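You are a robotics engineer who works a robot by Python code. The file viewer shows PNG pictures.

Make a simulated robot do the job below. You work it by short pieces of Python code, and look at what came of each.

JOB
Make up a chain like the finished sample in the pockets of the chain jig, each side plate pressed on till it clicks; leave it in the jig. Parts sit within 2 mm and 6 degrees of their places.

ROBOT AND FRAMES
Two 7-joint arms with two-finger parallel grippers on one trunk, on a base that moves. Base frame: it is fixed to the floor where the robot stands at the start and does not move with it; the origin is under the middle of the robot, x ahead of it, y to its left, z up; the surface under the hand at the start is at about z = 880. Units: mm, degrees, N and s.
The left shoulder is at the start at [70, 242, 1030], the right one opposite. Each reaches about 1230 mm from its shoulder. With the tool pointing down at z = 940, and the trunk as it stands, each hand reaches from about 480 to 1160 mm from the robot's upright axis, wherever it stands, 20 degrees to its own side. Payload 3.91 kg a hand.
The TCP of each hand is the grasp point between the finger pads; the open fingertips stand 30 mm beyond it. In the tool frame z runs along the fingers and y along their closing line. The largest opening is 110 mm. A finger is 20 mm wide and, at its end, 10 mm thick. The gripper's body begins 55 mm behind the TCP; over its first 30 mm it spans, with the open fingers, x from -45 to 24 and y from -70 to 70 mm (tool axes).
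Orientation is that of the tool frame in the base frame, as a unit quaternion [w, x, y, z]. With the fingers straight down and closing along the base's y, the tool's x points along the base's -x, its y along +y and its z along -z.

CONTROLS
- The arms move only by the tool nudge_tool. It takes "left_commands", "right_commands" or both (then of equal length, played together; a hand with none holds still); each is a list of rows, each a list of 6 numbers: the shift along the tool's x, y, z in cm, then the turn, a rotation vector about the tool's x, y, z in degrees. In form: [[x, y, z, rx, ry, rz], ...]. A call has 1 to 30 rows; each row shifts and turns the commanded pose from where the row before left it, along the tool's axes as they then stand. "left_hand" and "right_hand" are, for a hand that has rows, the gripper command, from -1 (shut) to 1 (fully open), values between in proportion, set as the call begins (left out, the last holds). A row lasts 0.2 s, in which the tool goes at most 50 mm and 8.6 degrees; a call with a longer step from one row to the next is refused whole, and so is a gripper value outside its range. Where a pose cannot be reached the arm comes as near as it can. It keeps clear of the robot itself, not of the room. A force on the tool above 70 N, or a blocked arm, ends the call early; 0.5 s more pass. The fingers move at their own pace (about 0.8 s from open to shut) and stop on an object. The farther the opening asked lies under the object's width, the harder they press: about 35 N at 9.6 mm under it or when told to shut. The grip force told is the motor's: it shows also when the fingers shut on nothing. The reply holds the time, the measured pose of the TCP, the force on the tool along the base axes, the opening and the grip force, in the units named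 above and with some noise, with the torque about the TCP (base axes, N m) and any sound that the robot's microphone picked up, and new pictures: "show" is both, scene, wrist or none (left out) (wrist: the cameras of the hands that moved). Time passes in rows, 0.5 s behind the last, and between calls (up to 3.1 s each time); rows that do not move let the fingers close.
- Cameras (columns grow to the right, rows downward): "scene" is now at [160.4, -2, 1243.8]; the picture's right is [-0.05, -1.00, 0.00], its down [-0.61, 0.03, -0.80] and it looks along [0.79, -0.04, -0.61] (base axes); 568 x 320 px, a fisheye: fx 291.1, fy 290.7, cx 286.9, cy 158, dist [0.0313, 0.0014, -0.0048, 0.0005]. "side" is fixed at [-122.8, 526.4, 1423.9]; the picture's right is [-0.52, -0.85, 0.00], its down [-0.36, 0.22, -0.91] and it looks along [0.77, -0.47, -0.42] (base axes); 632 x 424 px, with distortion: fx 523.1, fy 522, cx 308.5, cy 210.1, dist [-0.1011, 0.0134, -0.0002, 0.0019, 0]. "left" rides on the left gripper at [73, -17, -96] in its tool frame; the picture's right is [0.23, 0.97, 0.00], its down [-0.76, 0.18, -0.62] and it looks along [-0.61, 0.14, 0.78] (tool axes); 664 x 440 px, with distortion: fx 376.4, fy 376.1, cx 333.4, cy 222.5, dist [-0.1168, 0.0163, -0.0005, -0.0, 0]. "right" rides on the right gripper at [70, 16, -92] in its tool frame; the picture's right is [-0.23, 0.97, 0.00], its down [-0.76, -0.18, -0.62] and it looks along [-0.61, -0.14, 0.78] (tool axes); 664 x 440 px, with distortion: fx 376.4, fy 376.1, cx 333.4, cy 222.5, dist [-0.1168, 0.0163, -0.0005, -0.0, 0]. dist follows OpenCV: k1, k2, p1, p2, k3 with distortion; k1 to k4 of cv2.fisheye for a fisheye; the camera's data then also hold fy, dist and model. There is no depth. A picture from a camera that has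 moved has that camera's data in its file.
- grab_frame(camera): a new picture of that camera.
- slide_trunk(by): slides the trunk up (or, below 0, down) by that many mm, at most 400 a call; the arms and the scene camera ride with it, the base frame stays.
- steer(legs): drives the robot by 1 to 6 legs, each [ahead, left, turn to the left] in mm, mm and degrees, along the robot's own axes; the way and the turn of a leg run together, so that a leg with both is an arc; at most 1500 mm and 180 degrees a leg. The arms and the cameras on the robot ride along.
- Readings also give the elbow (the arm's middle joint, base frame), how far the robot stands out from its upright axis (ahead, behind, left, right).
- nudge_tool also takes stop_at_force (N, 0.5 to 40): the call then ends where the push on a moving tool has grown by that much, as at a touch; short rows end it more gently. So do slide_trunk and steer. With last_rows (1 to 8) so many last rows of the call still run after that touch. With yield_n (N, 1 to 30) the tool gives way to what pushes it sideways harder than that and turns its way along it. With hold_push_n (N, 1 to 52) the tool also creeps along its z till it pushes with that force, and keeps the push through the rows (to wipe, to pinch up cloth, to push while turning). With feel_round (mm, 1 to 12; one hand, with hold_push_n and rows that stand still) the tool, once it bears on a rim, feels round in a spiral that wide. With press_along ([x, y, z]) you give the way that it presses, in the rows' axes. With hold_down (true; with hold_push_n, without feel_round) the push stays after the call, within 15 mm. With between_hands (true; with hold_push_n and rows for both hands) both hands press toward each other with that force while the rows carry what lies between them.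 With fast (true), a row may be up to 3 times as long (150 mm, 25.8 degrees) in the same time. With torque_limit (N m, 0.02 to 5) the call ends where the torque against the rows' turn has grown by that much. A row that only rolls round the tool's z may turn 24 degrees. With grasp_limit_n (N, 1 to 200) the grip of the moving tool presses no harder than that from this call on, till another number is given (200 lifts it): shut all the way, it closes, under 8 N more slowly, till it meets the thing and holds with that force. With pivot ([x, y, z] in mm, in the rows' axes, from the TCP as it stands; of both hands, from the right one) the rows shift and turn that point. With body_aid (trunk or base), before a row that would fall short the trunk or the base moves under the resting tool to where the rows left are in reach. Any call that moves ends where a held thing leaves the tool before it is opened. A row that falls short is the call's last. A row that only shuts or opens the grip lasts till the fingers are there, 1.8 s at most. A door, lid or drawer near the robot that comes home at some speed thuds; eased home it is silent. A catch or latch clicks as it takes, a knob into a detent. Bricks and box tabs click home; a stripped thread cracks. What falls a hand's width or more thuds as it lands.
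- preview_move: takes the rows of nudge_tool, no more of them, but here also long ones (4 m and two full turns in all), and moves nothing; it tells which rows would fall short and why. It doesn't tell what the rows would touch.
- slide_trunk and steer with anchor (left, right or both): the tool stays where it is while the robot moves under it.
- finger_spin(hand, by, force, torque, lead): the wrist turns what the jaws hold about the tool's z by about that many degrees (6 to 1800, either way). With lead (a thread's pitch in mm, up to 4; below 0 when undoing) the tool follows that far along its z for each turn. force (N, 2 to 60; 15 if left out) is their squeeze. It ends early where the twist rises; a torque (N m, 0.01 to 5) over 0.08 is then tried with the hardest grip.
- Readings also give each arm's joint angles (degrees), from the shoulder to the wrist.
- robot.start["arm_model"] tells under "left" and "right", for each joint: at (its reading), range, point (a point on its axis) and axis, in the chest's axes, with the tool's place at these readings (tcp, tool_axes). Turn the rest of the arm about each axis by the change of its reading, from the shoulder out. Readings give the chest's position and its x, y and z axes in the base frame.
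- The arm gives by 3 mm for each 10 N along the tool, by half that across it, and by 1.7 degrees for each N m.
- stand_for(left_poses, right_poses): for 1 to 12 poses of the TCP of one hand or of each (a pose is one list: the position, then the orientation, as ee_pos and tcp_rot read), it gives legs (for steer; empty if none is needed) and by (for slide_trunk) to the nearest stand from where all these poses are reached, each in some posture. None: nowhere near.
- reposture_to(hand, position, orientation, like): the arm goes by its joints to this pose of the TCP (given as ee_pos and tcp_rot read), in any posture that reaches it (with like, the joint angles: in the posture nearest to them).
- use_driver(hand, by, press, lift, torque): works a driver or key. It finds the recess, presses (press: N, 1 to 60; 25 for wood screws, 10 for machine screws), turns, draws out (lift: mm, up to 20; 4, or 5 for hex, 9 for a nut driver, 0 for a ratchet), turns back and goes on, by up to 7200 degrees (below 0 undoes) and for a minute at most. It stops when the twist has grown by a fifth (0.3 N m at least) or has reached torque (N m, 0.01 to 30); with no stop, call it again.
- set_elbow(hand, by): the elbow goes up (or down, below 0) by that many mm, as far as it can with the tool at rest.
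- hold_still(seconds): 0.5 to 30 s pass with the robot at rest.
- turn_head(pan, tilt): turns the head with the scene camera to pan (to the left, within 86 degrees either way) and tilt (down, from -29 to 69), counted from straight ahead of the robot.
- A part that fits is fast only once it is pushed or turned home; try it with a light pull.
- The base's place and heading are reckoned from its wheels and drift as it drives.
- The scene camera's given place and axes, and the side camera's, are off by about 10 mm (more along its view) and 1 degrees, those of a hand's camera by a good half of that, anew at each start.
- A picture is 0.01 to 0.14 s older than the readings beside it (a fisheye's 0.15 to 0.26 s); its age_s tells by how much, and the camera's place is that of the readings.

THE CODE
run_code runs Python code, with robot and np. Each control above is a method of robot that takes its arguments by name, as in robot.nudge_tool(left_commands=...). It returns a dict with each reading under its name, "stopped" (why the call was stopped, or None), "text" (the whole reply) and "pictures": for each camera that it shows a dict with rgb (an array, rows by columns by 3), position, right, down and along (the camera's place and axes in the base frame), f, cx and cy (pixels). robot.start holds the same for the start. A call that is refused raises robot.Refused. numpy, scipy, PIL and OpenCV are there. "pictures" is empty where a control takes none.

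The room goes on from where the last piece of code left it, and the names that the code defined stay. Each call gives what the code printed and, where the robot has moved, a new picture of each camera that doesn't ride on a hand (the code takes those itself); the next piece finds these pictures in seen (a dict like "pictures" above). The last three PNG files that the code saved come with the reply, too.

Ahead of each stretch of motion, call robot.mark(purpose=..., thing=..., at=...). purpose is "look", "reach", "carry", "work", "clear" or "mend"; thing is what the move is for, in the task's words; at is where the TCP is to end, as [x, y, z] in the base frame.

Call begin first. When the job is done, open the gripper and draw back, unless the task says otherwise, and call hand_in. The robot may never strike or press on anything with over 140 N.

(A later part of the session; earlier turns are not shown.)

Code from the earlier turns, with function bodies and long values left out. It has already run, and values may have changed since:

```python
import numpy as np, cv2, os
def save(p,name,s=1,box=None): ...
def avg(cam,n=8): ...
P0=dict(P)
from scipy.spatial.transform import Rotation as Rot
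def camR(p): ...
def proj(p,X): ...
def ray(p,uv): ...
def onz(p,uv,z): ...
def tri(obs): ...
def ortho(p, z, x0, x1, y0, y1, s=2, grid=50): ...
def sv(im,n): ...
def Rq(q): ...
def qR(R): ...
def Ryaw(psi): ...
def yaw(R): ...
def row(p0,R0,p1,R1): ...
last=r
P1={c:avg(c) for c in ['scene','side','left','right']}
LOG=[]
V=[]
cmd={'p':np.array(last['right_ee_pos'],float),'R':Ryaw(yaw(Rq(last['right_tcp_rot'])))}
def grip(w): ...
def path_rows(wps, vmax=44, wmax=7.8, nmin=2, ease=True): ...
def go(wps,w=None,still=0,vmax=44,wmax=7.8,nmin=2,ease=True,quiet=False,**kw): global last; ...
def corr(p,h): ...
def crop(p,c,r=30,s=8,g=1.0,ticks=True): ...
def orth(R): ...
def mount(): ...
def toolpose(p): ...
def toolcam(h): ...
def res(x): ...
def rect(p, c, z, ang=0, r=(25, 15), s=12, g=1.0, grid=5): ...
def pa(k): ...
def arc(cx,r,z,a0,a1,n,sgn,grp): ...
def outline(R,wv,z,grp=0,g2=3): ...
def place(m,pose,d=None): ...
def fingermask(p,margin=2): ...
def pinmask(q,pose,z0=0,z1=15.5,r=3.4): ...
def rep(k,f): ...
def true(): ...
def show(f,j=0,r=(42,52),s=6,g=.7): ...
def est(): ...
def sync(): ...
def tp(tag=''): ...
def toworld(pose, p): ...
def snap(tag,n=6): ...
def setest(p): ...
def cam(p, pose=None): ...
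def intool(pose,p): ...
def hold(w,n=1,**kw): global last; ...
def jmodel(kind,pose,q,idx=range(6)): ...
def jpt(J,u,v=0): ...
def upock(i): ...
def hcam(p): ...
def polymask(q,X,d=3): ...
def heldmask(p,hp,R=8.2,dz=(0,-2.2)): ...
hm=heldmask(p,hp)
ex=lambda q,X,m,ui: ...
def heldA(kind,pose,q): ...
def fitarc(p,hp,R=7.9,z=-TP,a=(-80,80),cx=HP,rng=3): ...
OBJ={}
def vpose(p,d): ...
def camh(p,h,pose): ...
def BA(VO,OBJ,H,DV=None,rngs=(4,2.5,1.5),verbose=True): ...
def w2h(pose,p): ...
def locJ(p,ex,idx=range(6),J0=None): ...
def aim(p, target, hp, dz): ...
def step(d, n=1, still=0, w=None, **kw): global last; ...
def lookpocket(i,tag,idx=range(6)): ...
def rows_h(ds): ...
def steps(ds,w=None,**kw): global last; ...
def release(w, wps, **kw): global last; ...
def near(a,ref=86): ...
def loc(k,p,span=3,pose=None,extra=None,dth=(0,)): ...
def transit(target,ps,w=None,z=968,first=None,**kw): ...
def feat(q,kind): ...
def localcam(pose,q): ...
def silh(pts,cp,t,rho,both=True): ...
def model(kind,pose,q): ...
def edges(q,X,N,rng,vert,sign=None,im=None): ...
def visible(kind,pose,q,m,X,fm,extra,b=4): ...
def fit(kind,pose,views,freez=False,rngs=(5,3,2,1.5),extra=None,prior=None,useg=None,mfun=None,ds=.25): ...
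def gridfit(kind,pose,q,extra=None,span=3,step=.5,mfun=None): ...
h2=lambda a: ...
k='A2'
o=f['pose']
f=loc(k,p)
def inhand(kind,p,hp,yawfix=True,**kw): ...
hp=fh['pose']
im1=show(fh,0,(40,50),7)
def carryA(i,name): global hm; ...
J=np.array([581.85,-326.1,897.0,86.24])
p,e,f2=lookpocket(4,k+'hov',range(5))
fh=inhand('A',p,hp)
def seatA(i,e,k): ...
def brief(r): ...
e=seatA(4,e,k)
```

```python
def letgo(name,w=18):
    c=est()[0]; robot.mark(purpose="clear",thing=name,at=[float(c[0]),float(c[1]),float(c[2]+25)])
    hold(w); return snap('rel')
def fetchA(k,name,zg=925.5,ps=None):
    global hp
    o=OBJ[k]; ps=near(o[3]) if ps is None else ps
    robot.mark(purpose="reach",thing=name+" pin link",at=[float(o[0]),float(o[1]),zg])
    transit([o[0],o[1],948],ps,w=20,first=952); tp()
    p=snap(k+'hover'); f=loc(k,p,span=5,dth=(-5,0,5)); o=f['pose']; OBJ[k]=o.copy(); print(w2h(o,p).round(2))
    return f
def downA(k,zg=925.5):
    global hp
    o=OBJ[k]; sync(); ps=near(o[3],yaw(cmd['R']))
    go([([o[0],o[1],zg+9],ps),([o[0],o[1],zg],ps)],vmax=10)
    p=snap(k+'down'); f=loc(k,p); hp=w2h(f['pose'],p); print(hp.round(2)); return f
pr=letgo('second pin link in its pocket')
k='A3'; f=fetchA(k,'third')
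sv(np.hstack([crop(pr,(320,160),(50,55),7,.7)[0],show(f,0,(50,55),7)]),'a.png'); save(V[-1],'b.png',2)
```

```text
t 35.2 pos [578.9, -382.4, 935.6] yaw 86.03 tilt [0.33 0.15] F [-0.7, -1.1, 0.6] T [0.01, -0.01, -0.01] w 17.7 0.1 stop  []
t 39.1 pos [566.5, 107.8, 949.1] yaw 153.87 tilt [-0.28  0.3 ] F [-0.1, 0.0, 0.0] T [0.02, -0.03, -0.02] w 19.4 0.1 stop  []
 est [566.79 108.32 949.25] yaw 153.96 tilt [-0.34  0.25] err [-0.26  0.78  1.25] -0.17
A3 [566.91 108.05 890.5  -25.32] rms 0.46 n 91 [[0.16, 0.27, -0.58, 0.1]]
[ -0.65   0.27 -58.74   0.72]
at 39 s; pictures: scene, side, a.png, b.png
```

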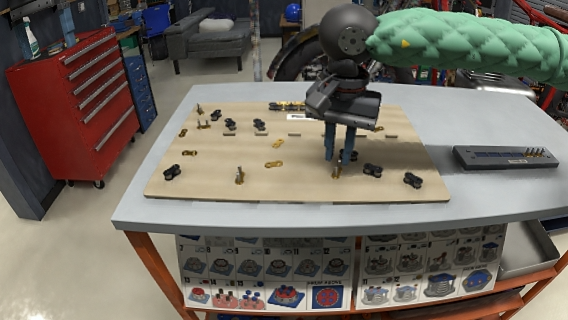

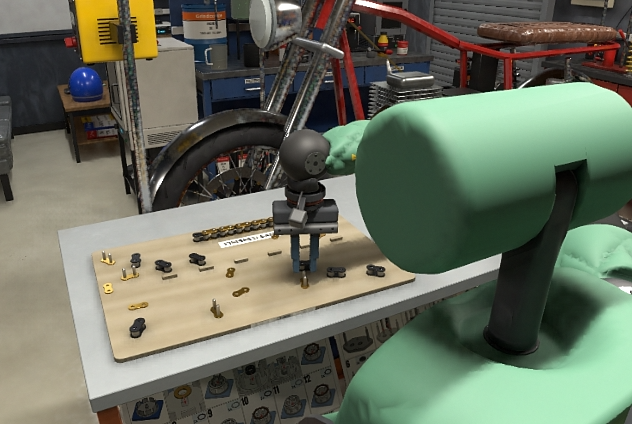

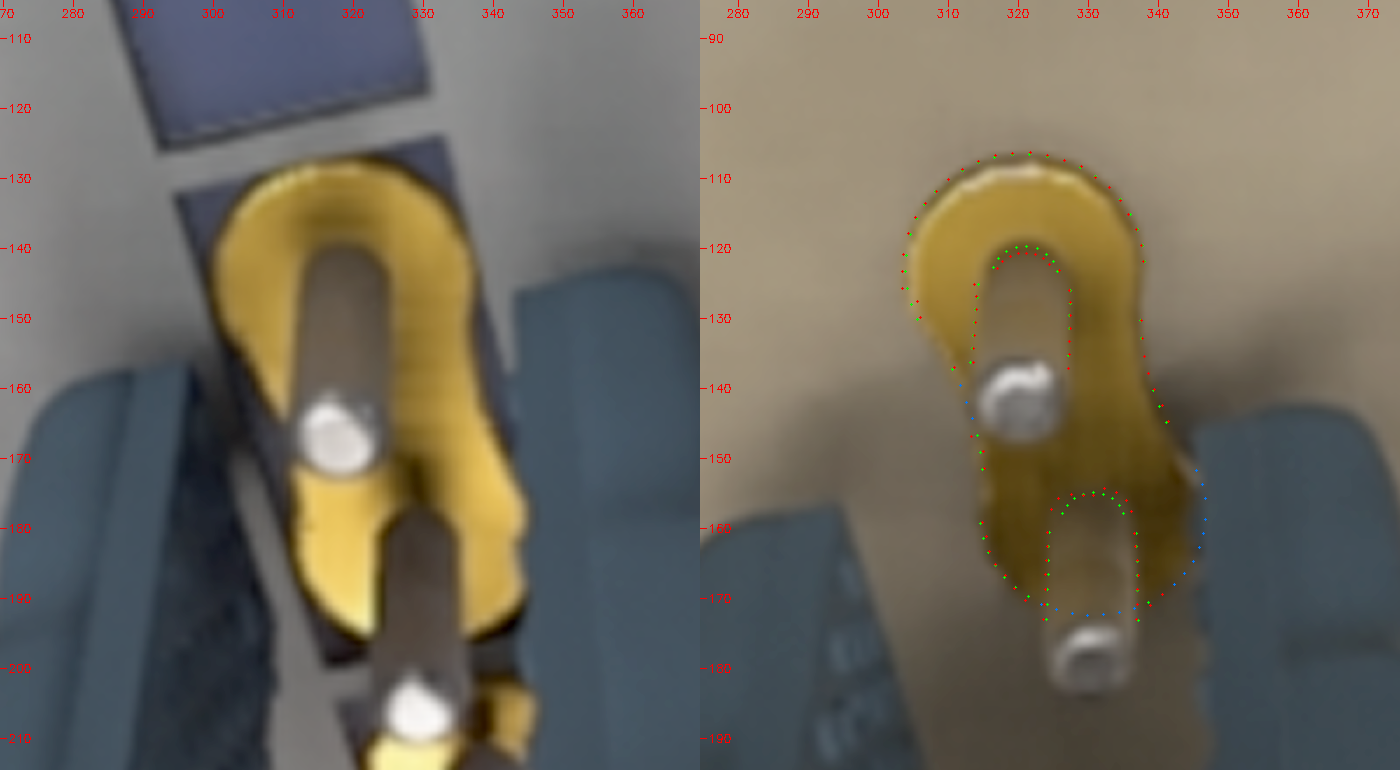

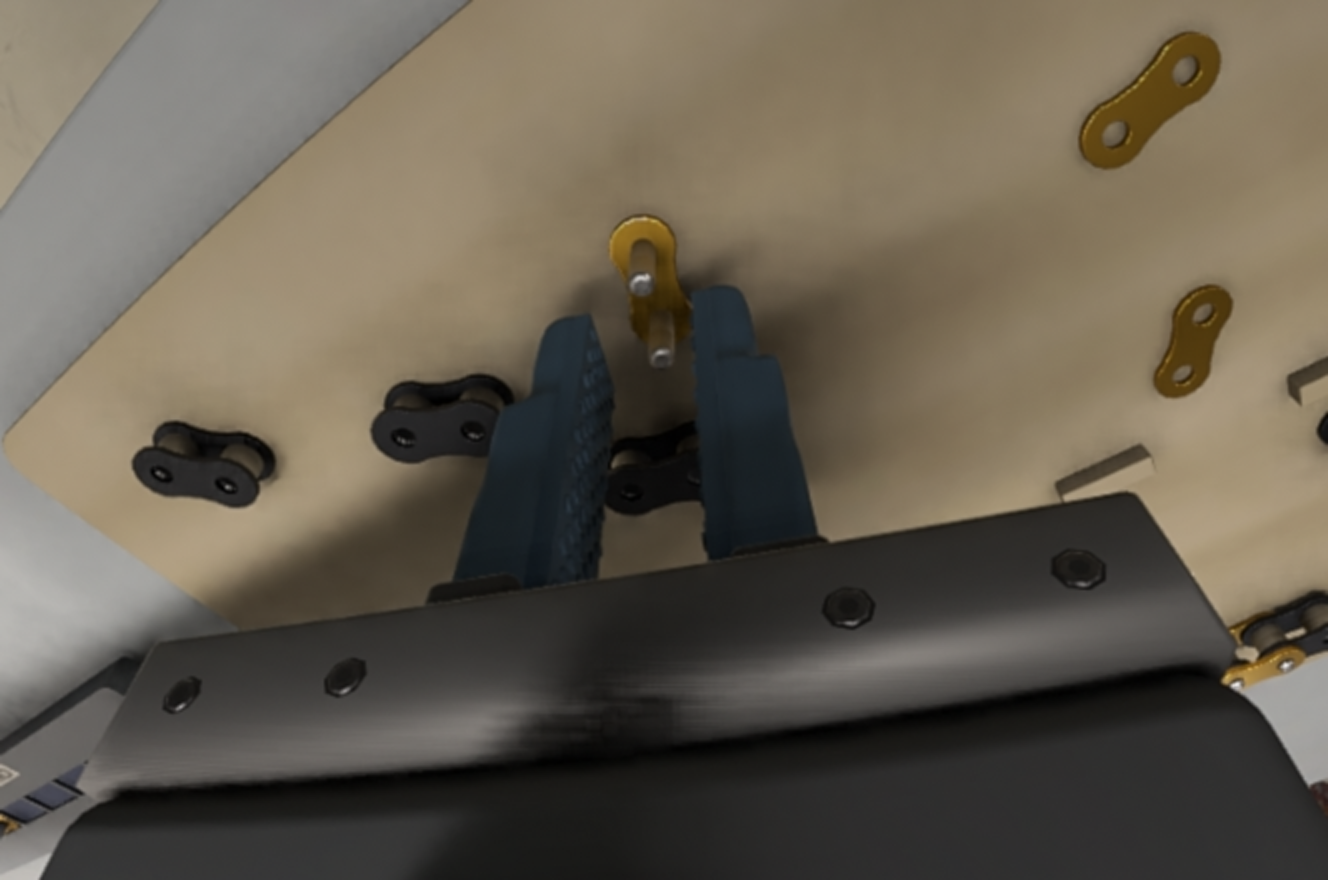

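```python
def gripA(k):
    global hp
    hold(0); p=snap(k+'grip'); fh=inhand('A',p,hp); hp=fh['pose']; return fh
f=downA(k)
if abs(hp[0])<1.5 and abs(hp[1])<1.5:
    fh=gripA(k); carryA(3,'third')
    p,e,f2=lookpocket(3,k+'hov',range(4)); fh2=inhand('A',p,hp)
    sv(np.hstack([show(f,0,(35,50),6),show(fh,0,(35,50),6),show(fh2,0,(35,50),6)]),'a.png')
```

```text
t 40.2 pos [566.0, 107.7, 924.8] yaw 154.82 tilt [ 0.09 -0.14] F [-0.2, 0.3, -1.0] T [0.0, -0.01, 0.04] w 19.4 0.1 stop  []
A3 [566.87 107.23 890.5  -25.89] rms 0.49 n 88 [[0.03, 0.29, -0.09, 0.04]]
[  0.05   0.19 -34.19  -0.65]
t 40.8 pos [566.4, 107.6, 925.4] yaw 154.82 tilt [-0.05 -0.22] F [-0.3, -0.4, -0.3] T [0.0, 0.01, -0.01] w 4.7 35.0 stop  []
held [  0.24   0.07 -34.19   0.  ] rms 0.38 n 33 [[0.04, -0.03, -0.75, 0.0]]
t 44.6 pos [581.3, -346.9, 939.5] yaw 86.27 tilt [0.5  0.31] F [0.0, -0.1, -0.6] T [0.0, 0.02, -0.01] w 4.7 35.4 stop  []
 est [ 581.22 -346.68  939.26] yaw 86.25 tilt [0.45 0.31] err [ 0.56 -1.32 -0.93] 0.01
Jz [ 582.06 -326.59  897.29   86.24] rms 0.08 n 55 [[0.06, 0.01, 0.0, 0.0]]
pocket - held [ 0.56  0.72 -7.78 -0.01]
held [  0.16  -0.19 -34.19  -0.  ] rms 0.61 n 33 [[0.33, 0.06, -0.02, 0.0]]
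at 45 s; pictures: scene, side, a.png
```

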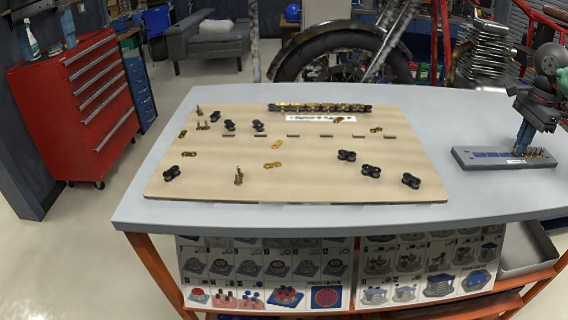

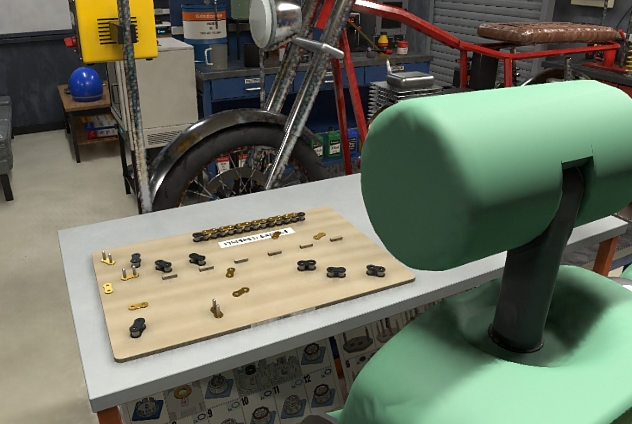

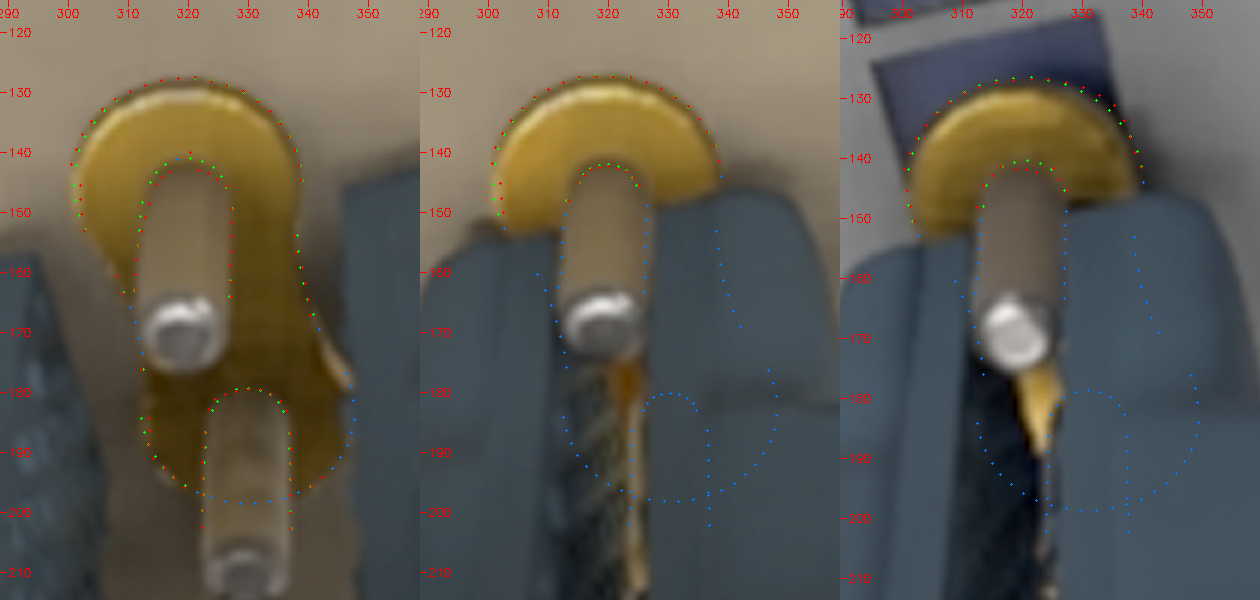

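```python
e=seatA(3,e,k)
def from2(p,a,b,z):
    X=onz(cam(p),[h2(a),h2(b)],z); c=X.mean(0); return np.array([c[0],c[1],z,np.degrees(np.arctan2(*(X[1]-X[0])[1::-1]))])
pA3=[p for p in V if p['tag']=='A3hover'][0]
OBJ['C4']=from2(pA3,(1115,133),(1186,68),889.8); OBJ['C3']=from2(pA3,(1183,374),(1203,312),889.8)
OBJ['A6']=from2(V[0],(1149,140),(1160,164),908.5); OBJ['A5']=from2(V[0],(1106,14),(1142,8),908.5)
OBJ['B6']=from2(V[0],(1075,82),(1061,115),902.2); OBJ['B4']=from2(V[0],(856,15),(878,44),902.2); OBJ['B5']=from2(V[0],(986,8),(1005,37),902.2)
OBJ['C2']=from2(V[1],(778,148),(789,186),889.8)
for k_ in ('C4','C3','A6','A5','B6','B4','B5','C2'): print(k_,OBJ[k_].round(1))
ps_=P1['scene']
im=ortho(ps_,890,500,900,-120,480,2.2)
for k_,o in OBJ.items():
    if k_!='J': cv2.circle(im,(int((480-o[1])*2.2),int((900-o[0])*2.2)),3,(0,255,0),-1)
sv(im,'b.png')
im=ortho(P0['left'],890,600,900,60,480,3)
for k_,o in OBJ.items():
    if k_!='J': cv2.circle(im,(int((480-o[1])*3),int((900-o[0])*3)),3,(0,255,0),-1)
sv(im,'c.png')
```

```text
t 45.3 pos [580.6, -346.0, 934.0] yaw 86.27 tilt [0.42 0.39] F [0.3, -0.2, 0.3] T [0.0, 0.01, 0.0] w 4.7 34.8 stop  []
Jz [ 582.84 -326.77  896.35   86.16] rms 0.10 n 49 [[0.06, 0.02, 0.0, 0.0]]
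pocket - held [-0.24 -0.52 -3.46 -0.1 ]
t 47.2 pos [579.7, -346.0, 930.9] yaw 86.27 tilt [0.42 0.39] F [-0.6, -0.5, 0.1] T [0.01, -0.01, -0.01] w 4.7 35.0 stop stopped in row 6 (right hand): the force on the tool changed by as much as  []
Jz [ 582.53 -326.79  896.17   86.23] rms 0.07 n 47 [[0.07, 0.03, 0.0, 0.0]]
pocket - held [-0.42  0.27 -0.59 -0.05]
C4 [600.2 222.8 889.8 102. ]
C3 [670.9 212.  889.8 148. ]
A6 [833.9 408.1 908.5  28.5]
A5 [754.5 383.3 908.5  89.8]
B6 [796.8 358.  902.2 -22.9]
B4 [741.2 251.6 902.2  31. ]
B5 [750.3 317.9 902.2  31.2]
C2 [762.4  60.7 889.8 -47.1]
at 47 s; pictures: scene, side, a.png, b.png, c.png
```

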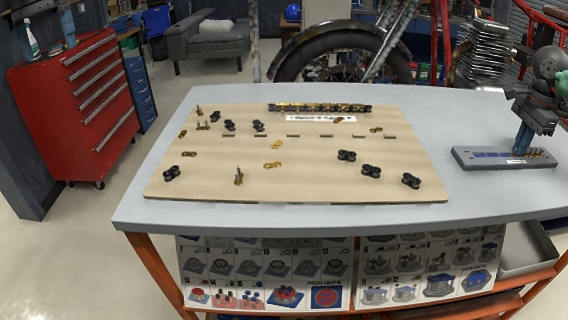

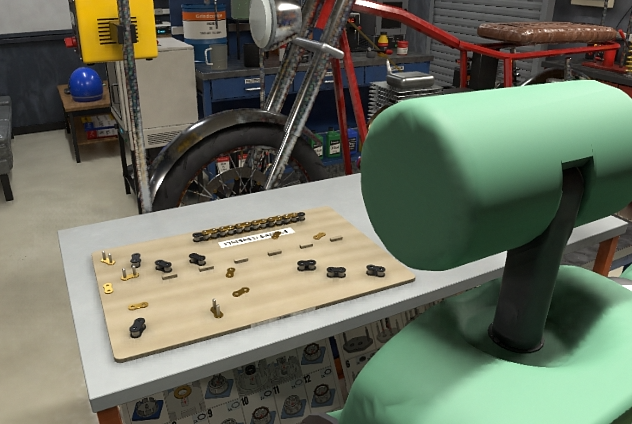

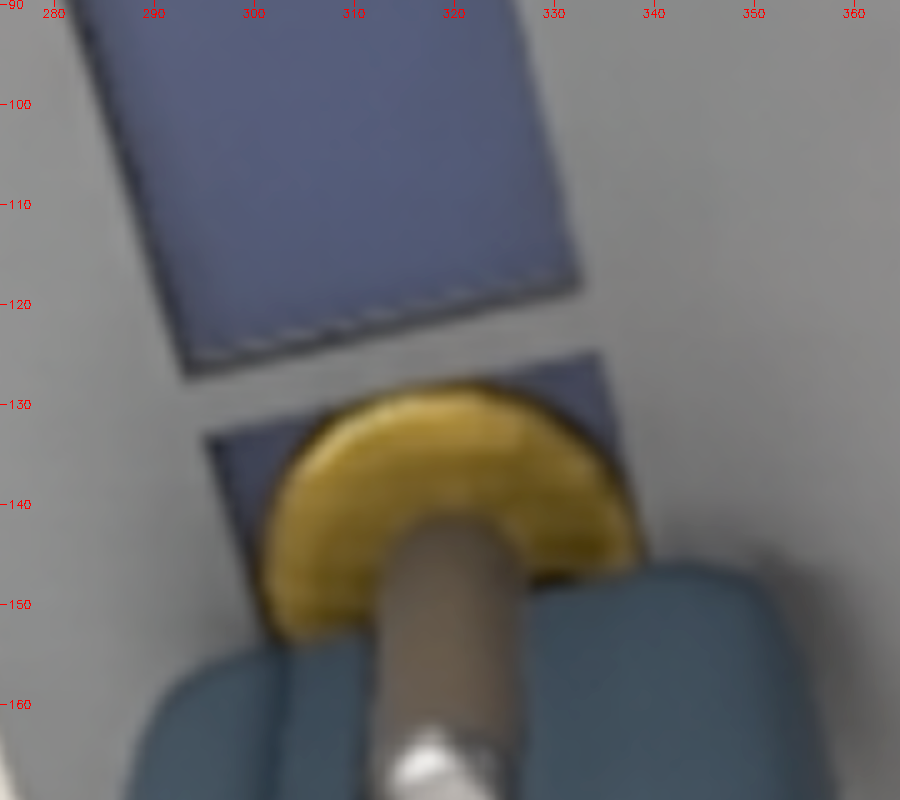

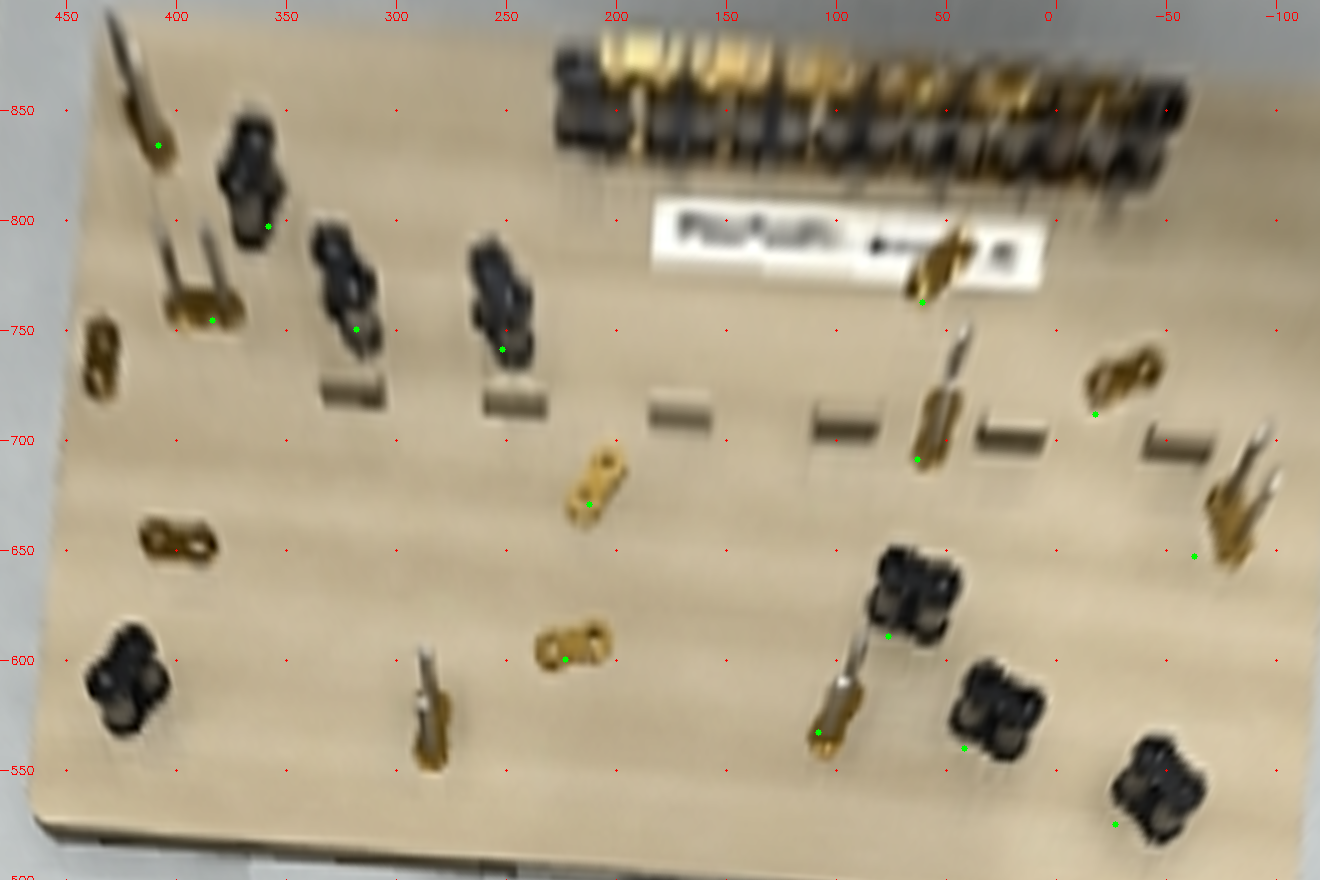

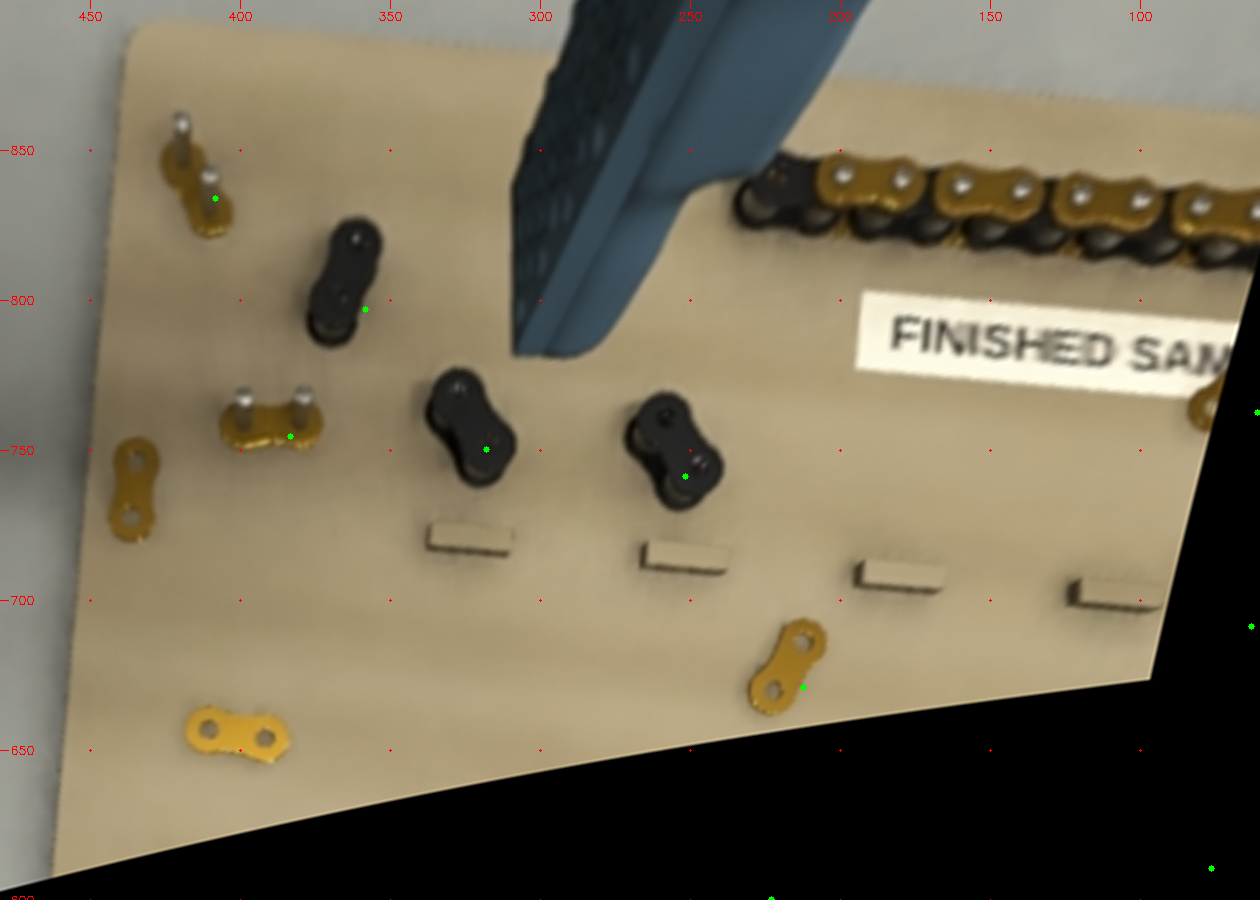

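```python
OBJ['A4']=np.array([563,285,890.5,173.]); OBJ['C5']=np.array([649.5,395.5,889.8,82.]); OBJ['C6']=np.array([732,429.5,889.8,175.]); OBJ['B7']=np.array([580,415,902.2,150.])
pr=letgo('third pin link in its pocket')
k='A4'; f=fetchA(k,'fourth')
sv(np.hstack([crop(pr,(320,160),(50,55),7,.7)[0],show(f,0,(50,55),7)]),'a.png'); save(V[-1],'b.png',2); print(last['right_joint angles'],last['right_elbow'])
```

```text
t 47.7 pos [581.1, -345.0, 931.9] yaw 86.27 tilt [0.33 0.31] F [-0.1, -0.4, 1.2] T [0.01, -0.02, -0.02] w 18.6 0.0 stop  []
t 52.2 pos [564.2, 284.3, 947.8] yaw 172.66 tilt [-0.24 -0.1 ] F [0.2, 1.0, -0.5] T [0.0, -0.02, 0.0] w 19.8 0.0 stop  []
 est [563.72 284.69 948.19] yaw 172.69 tilt [-0.2  -0.09] err [ 0.72 -0.31  0.19] -0.31
A4 [564.94 283.86 890.5  176.96] rms 0.42 n 88 [[0.11, 0.27, -0.59, 0.14]]
[ -1.51   0.56 -57.69   4.27]
[103.7, 25.2, -90.7, 120.4, -77.0, 88.1, -78.0] [559.4, -217.5, 1150.5]
at 52 s; pictures: scene, side, a.png, b.png
```

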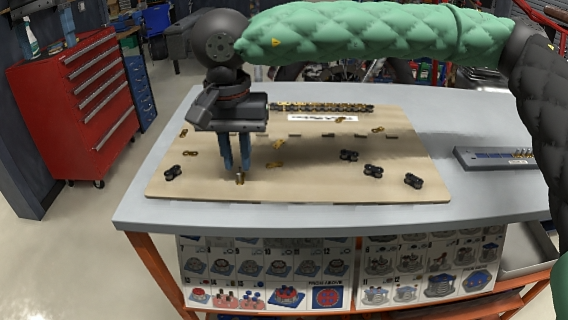

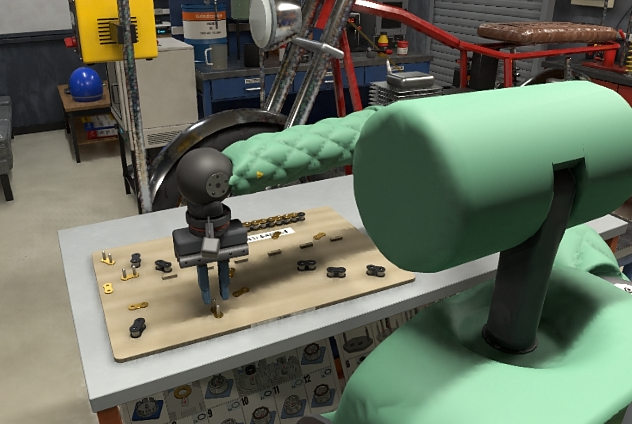

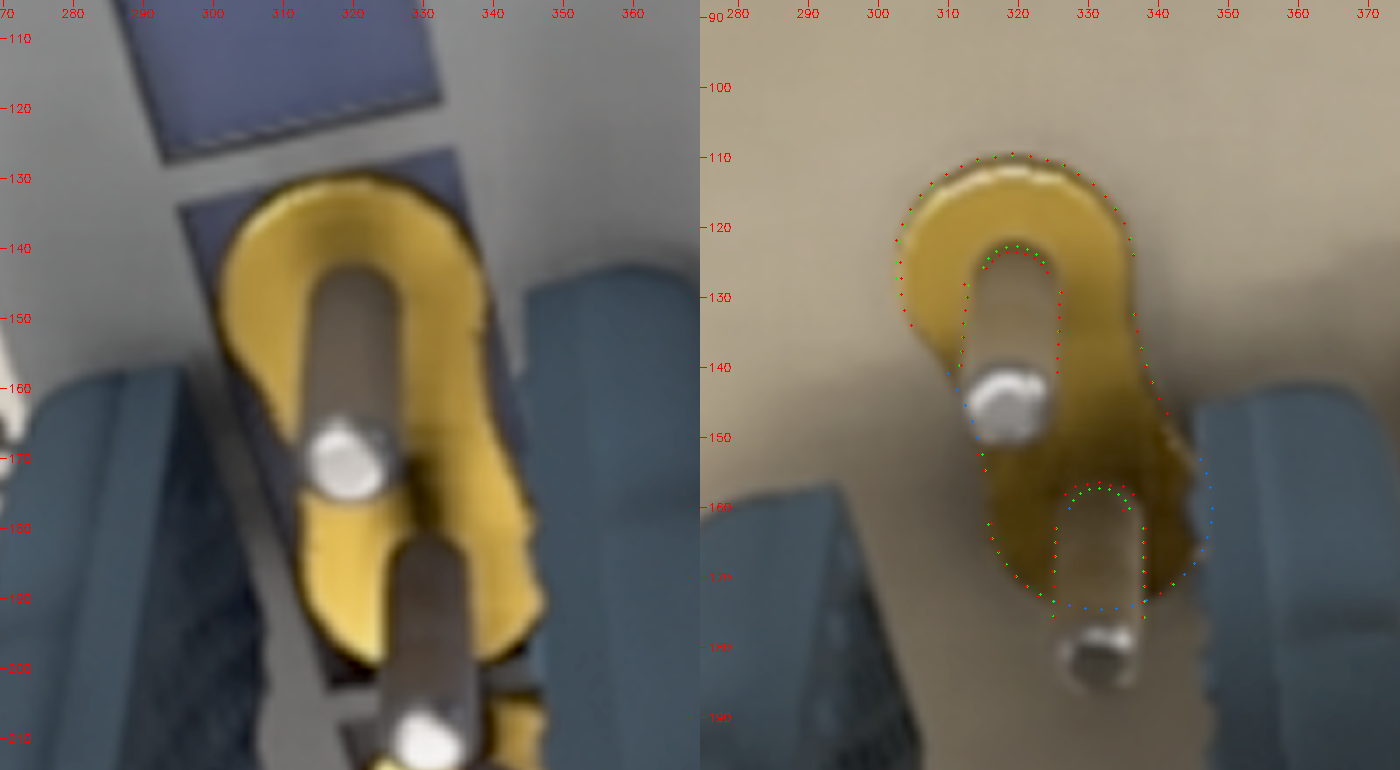

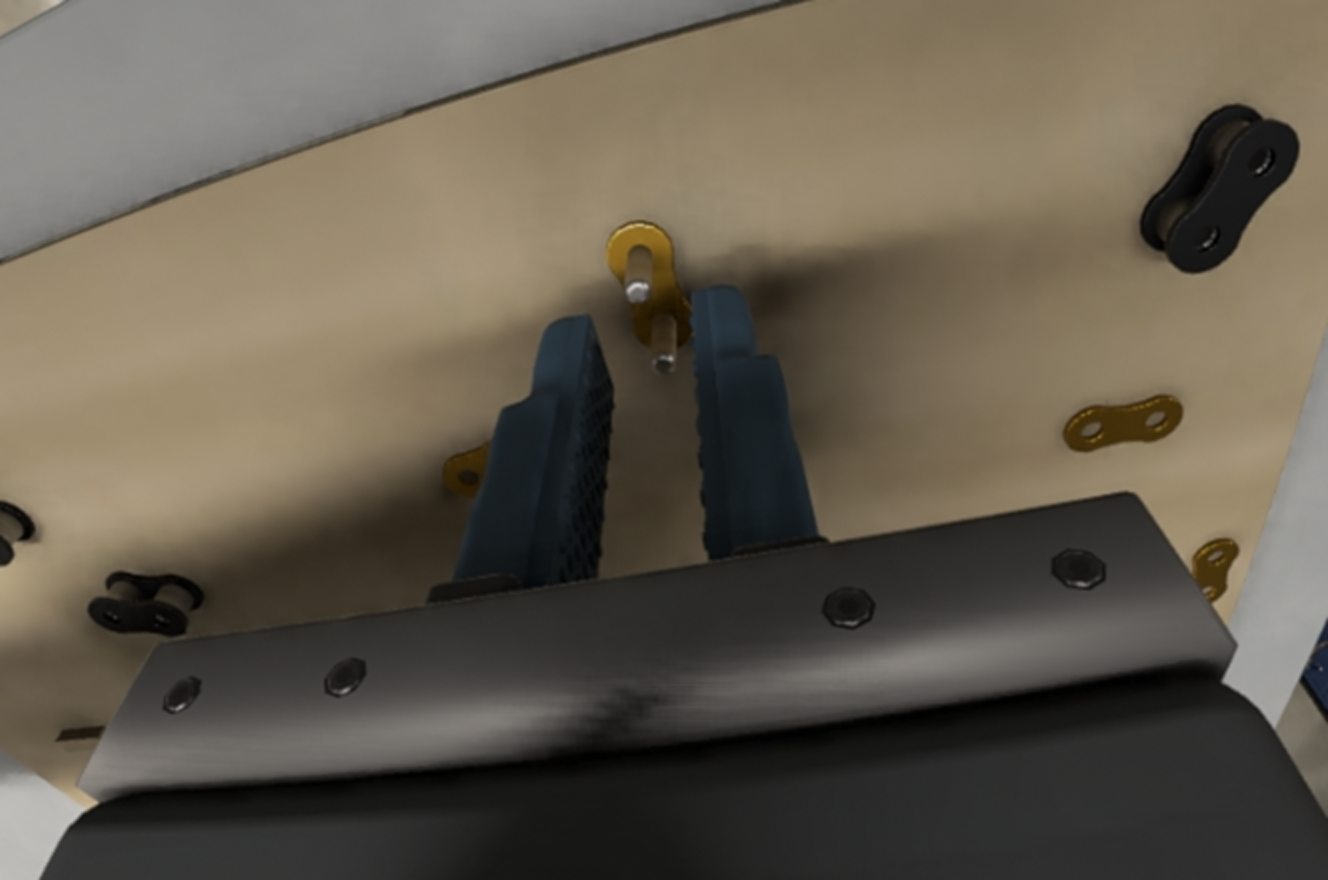

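```python
ph=V[-1]
OBJ['B7']=from2(ph,(1209,238),(1263,160),902.2); OBJ['C5']=from2(ph,(1092,429),(1156,417),889.8); print(OBJ['B7'],OBJ['C5'])
def doA(k,i,name):
    global e
    f=downA(k)
    if not(abs(hp[0])<1.5 and abs(hp[1])<1.5): sv(show(f,0,(35,50),6),'b.png'); return False
    fh=gripA(k); carryA(i,name)
    p,e,f2=lookpocket(i,k+'hov',range(i+1)); fh2=inhand('A',p,hp)
    sv(np.hstack([show(f,0,(35,50),6),show(fh,0,(35,50),6),show(fh2,0,(35,50),6)]),'b.png')
    return np.hypot(*(fh2['pose']-hp)[:2])<.5 and np.hypot(*e[:2])<3 and f2['rms']<.25
if doA(k,2,'fourth'): e=seatA(2,e,k)
```

```text
[581.07883783 416.02410046 902.2        143.00941244] [649.59128603 396.54885106 889.8         83.12840095]
t 53.3 pos [564.2, 283.6, 925.1] yaw 177.48 tilt [-0.01 -0.34] F [-0.7, -0.2, -0.6] T [0.02, 0.0, 0.01] w 19.8 0.1 stop  []
A4 [564.28 284.1  890.5  176.82] rms 0.52 n 89 [[0.07, 0.27, -0.22, -0.29]]
[  0.19  -0.21 -34.54  -0.6 ]
t 53.9 pos [564.1, 283.3, 924.6] yaw 177.48 tilt [-0.01 -0.34] F [0.0, -0.2, -0.9] T [0.0, 0.03, -0.02] w 4.6 35.3 stop  []
held [ -0.4    0.23 -34.54   0.  ] rms 0.23 n 32 [[0.1, -0.04, -0.71, 0.0]]
t 58.3 pos [583.2, -307.3, 936.0] yaw 86.27 tilt [-0.06  0.57] F [-0.4, -0.2, -0.2] T [-0.01, -0.01, -0.04] w 4.6 35.4 stop  []
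 est [ 582.82 -307.16  936.27] yaw 86.32 tilt [-0.04  0.5 ] err [-0.53 -0.45 -4.27] 0.08
Jz [ 581.9  -326.25  896.89   86.23] rms 0.10 n 52 [[0.06, 0.02, 0.0, 0.0]]
pocket - held [-0.   -0.62 -4.84 -0.09]
held [ -0.77  -0.17 -34.54  -0.  ] rms 0.50 n 29 [[0.69, -0.0, -0.01, 0.0]]
at 58 s; pictures: scene, side, b.png
```

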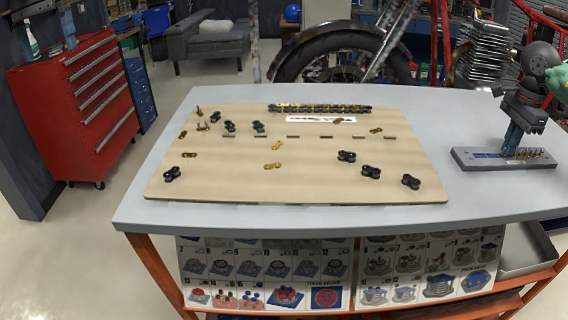

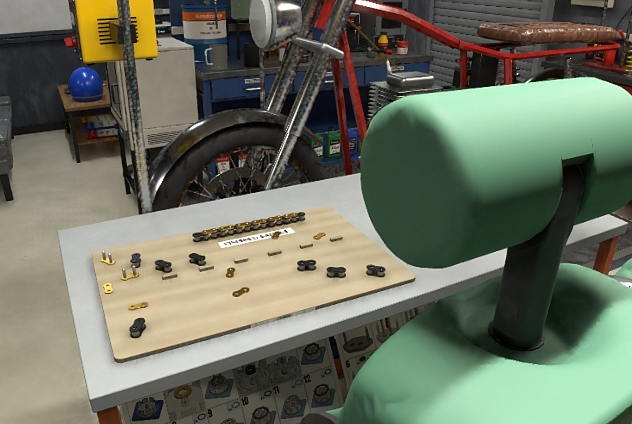

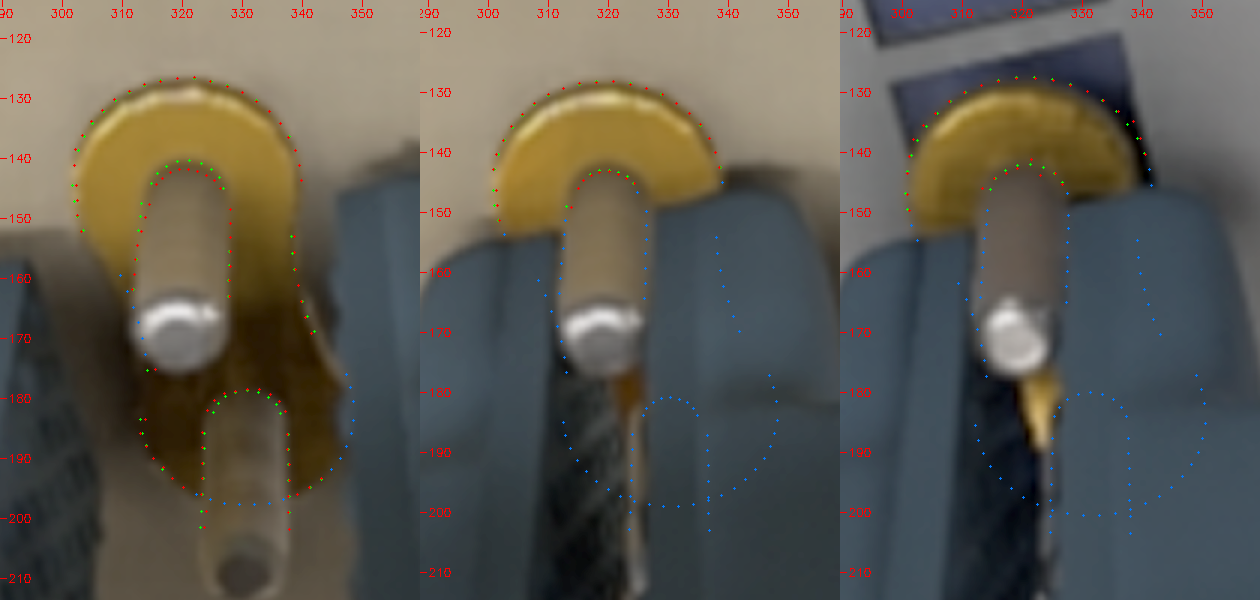

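```python
def sync(g=.25):
    t,R=est(); cmd['p']=t
    if cmd.get('t')!=last['time_s']:
        cmd['R']=Rot.from_rotvec(g*Rot.from_matrix(R@cmd['R'].T).as_rotvec()).as_matrix()@cmd['R']; cmd['t']=last['time_s']
sync(.8)
def steps(ds,w=None,**kw):
    global last
    if w is not None: kw['right_hand']=grip(w)
    sync(); rows=rows_h(ds)
    for rw in rows:
        cmd['p']=cmd['p']+cmd['R']@np.array(rw[:3])*10; cmd['R']=cmd['R']@Rot.from_rotvec(np.radians(rw[3:])).as_matrix()
    r=robot.nudge_tool(right_commands=rows,**kw); last=r; LOG.append(r); brief(r); return r
e=seatA(2,e,k)
```

```text
t 59.2 pos [583.3, -307.7, 935.3] yaw 85.79 tilt [-0.06  0.57] F [-0.7, 0.0, 0.3] T [-0.01, -0.01, 0.07] w 4.6 34.5 stop  []
Jz [ 581.88 -326.72  896.96   86.19] rms 0.10 n 50 [[0.06, 0.04, 0.0, 0.0]]
pocket - held [-0.44 -0.59 -3.72  0.38]
t 60.6 pos [581.8, -306.9, 930.9] yaw 85.79 tilt [0.02 0.49] F [0.9, -3.1, 2.7] T [-0.08, 0.0, 0.03] w 4.6 34.6 stop  []
Jz [ 581.45 -325.83  896.37   86.29] rms 0.07 n 45 [[0.08, 0.03, 0.0, 0.0]]
pocket - held [-0.   -0.35 -0.08  0.49]
at 61 s; pictures: scene, side, a.png
```

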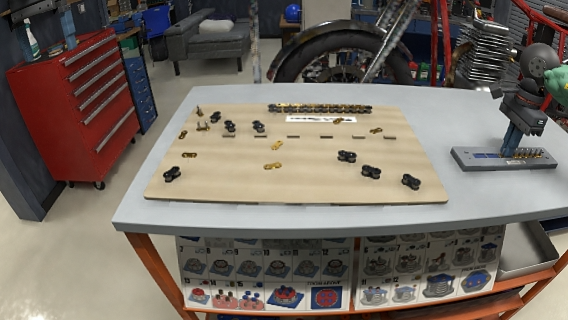

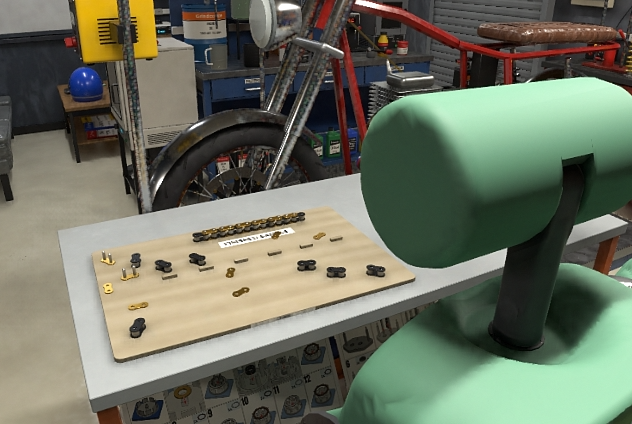

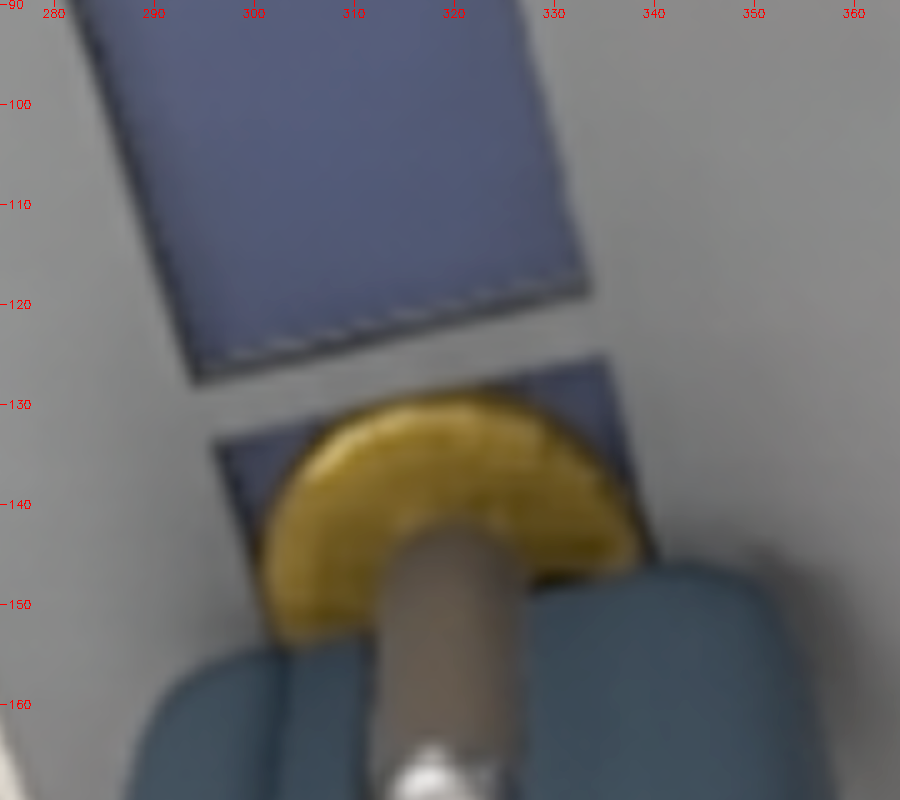

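```python
pr=letgo('fourth pin link in its pocket')
k='A5'; f=fetchA(k,'fifth')
sv(np.hstack([crop(pr,(320,160),(50,55),7,.7)[0],show(f,0,(50,55),7)]),'a.png'); save(V[-1],'b.png',2); print(last['right_joint angles'],last['right_elbow'])
```

```text
t 61.2 pos [583.3, -306.6, 931.4] yaw 85.79 tilt [0.02 0.49] F [0.4, -0.3, 0.7] T [0.01, -0.01, 0.02] w 18.9 0.1 stop  []
t 66.0 pos [754.4, 383.0, 943.7] yaw 89.84 tilt [-0.08 -0.24] F [0.1, 0.6, -0.4] T [-0.01, -0.01, -0.03] w 19.7 0.0 stop  []
 est [754.92 383.8  944.72] yaw 89.85 tilt [-0.05 -0.25] err [ 0.46  0.5  -3.28] 0.01
A5 [753.1  384.41 890.5   90.98] rms 0.52 n 95 [[0.32, 0.02, 0.19, 0.58]]
[  0.84   1.77 -54.22   1.13]
[102.9, 11.9, -94.5, 89.3, -77.9, 88.3, -13.3] [591.1, -96.0, 1152.9]
at 66 s; pictures: scene, side, a.png, b.png
```

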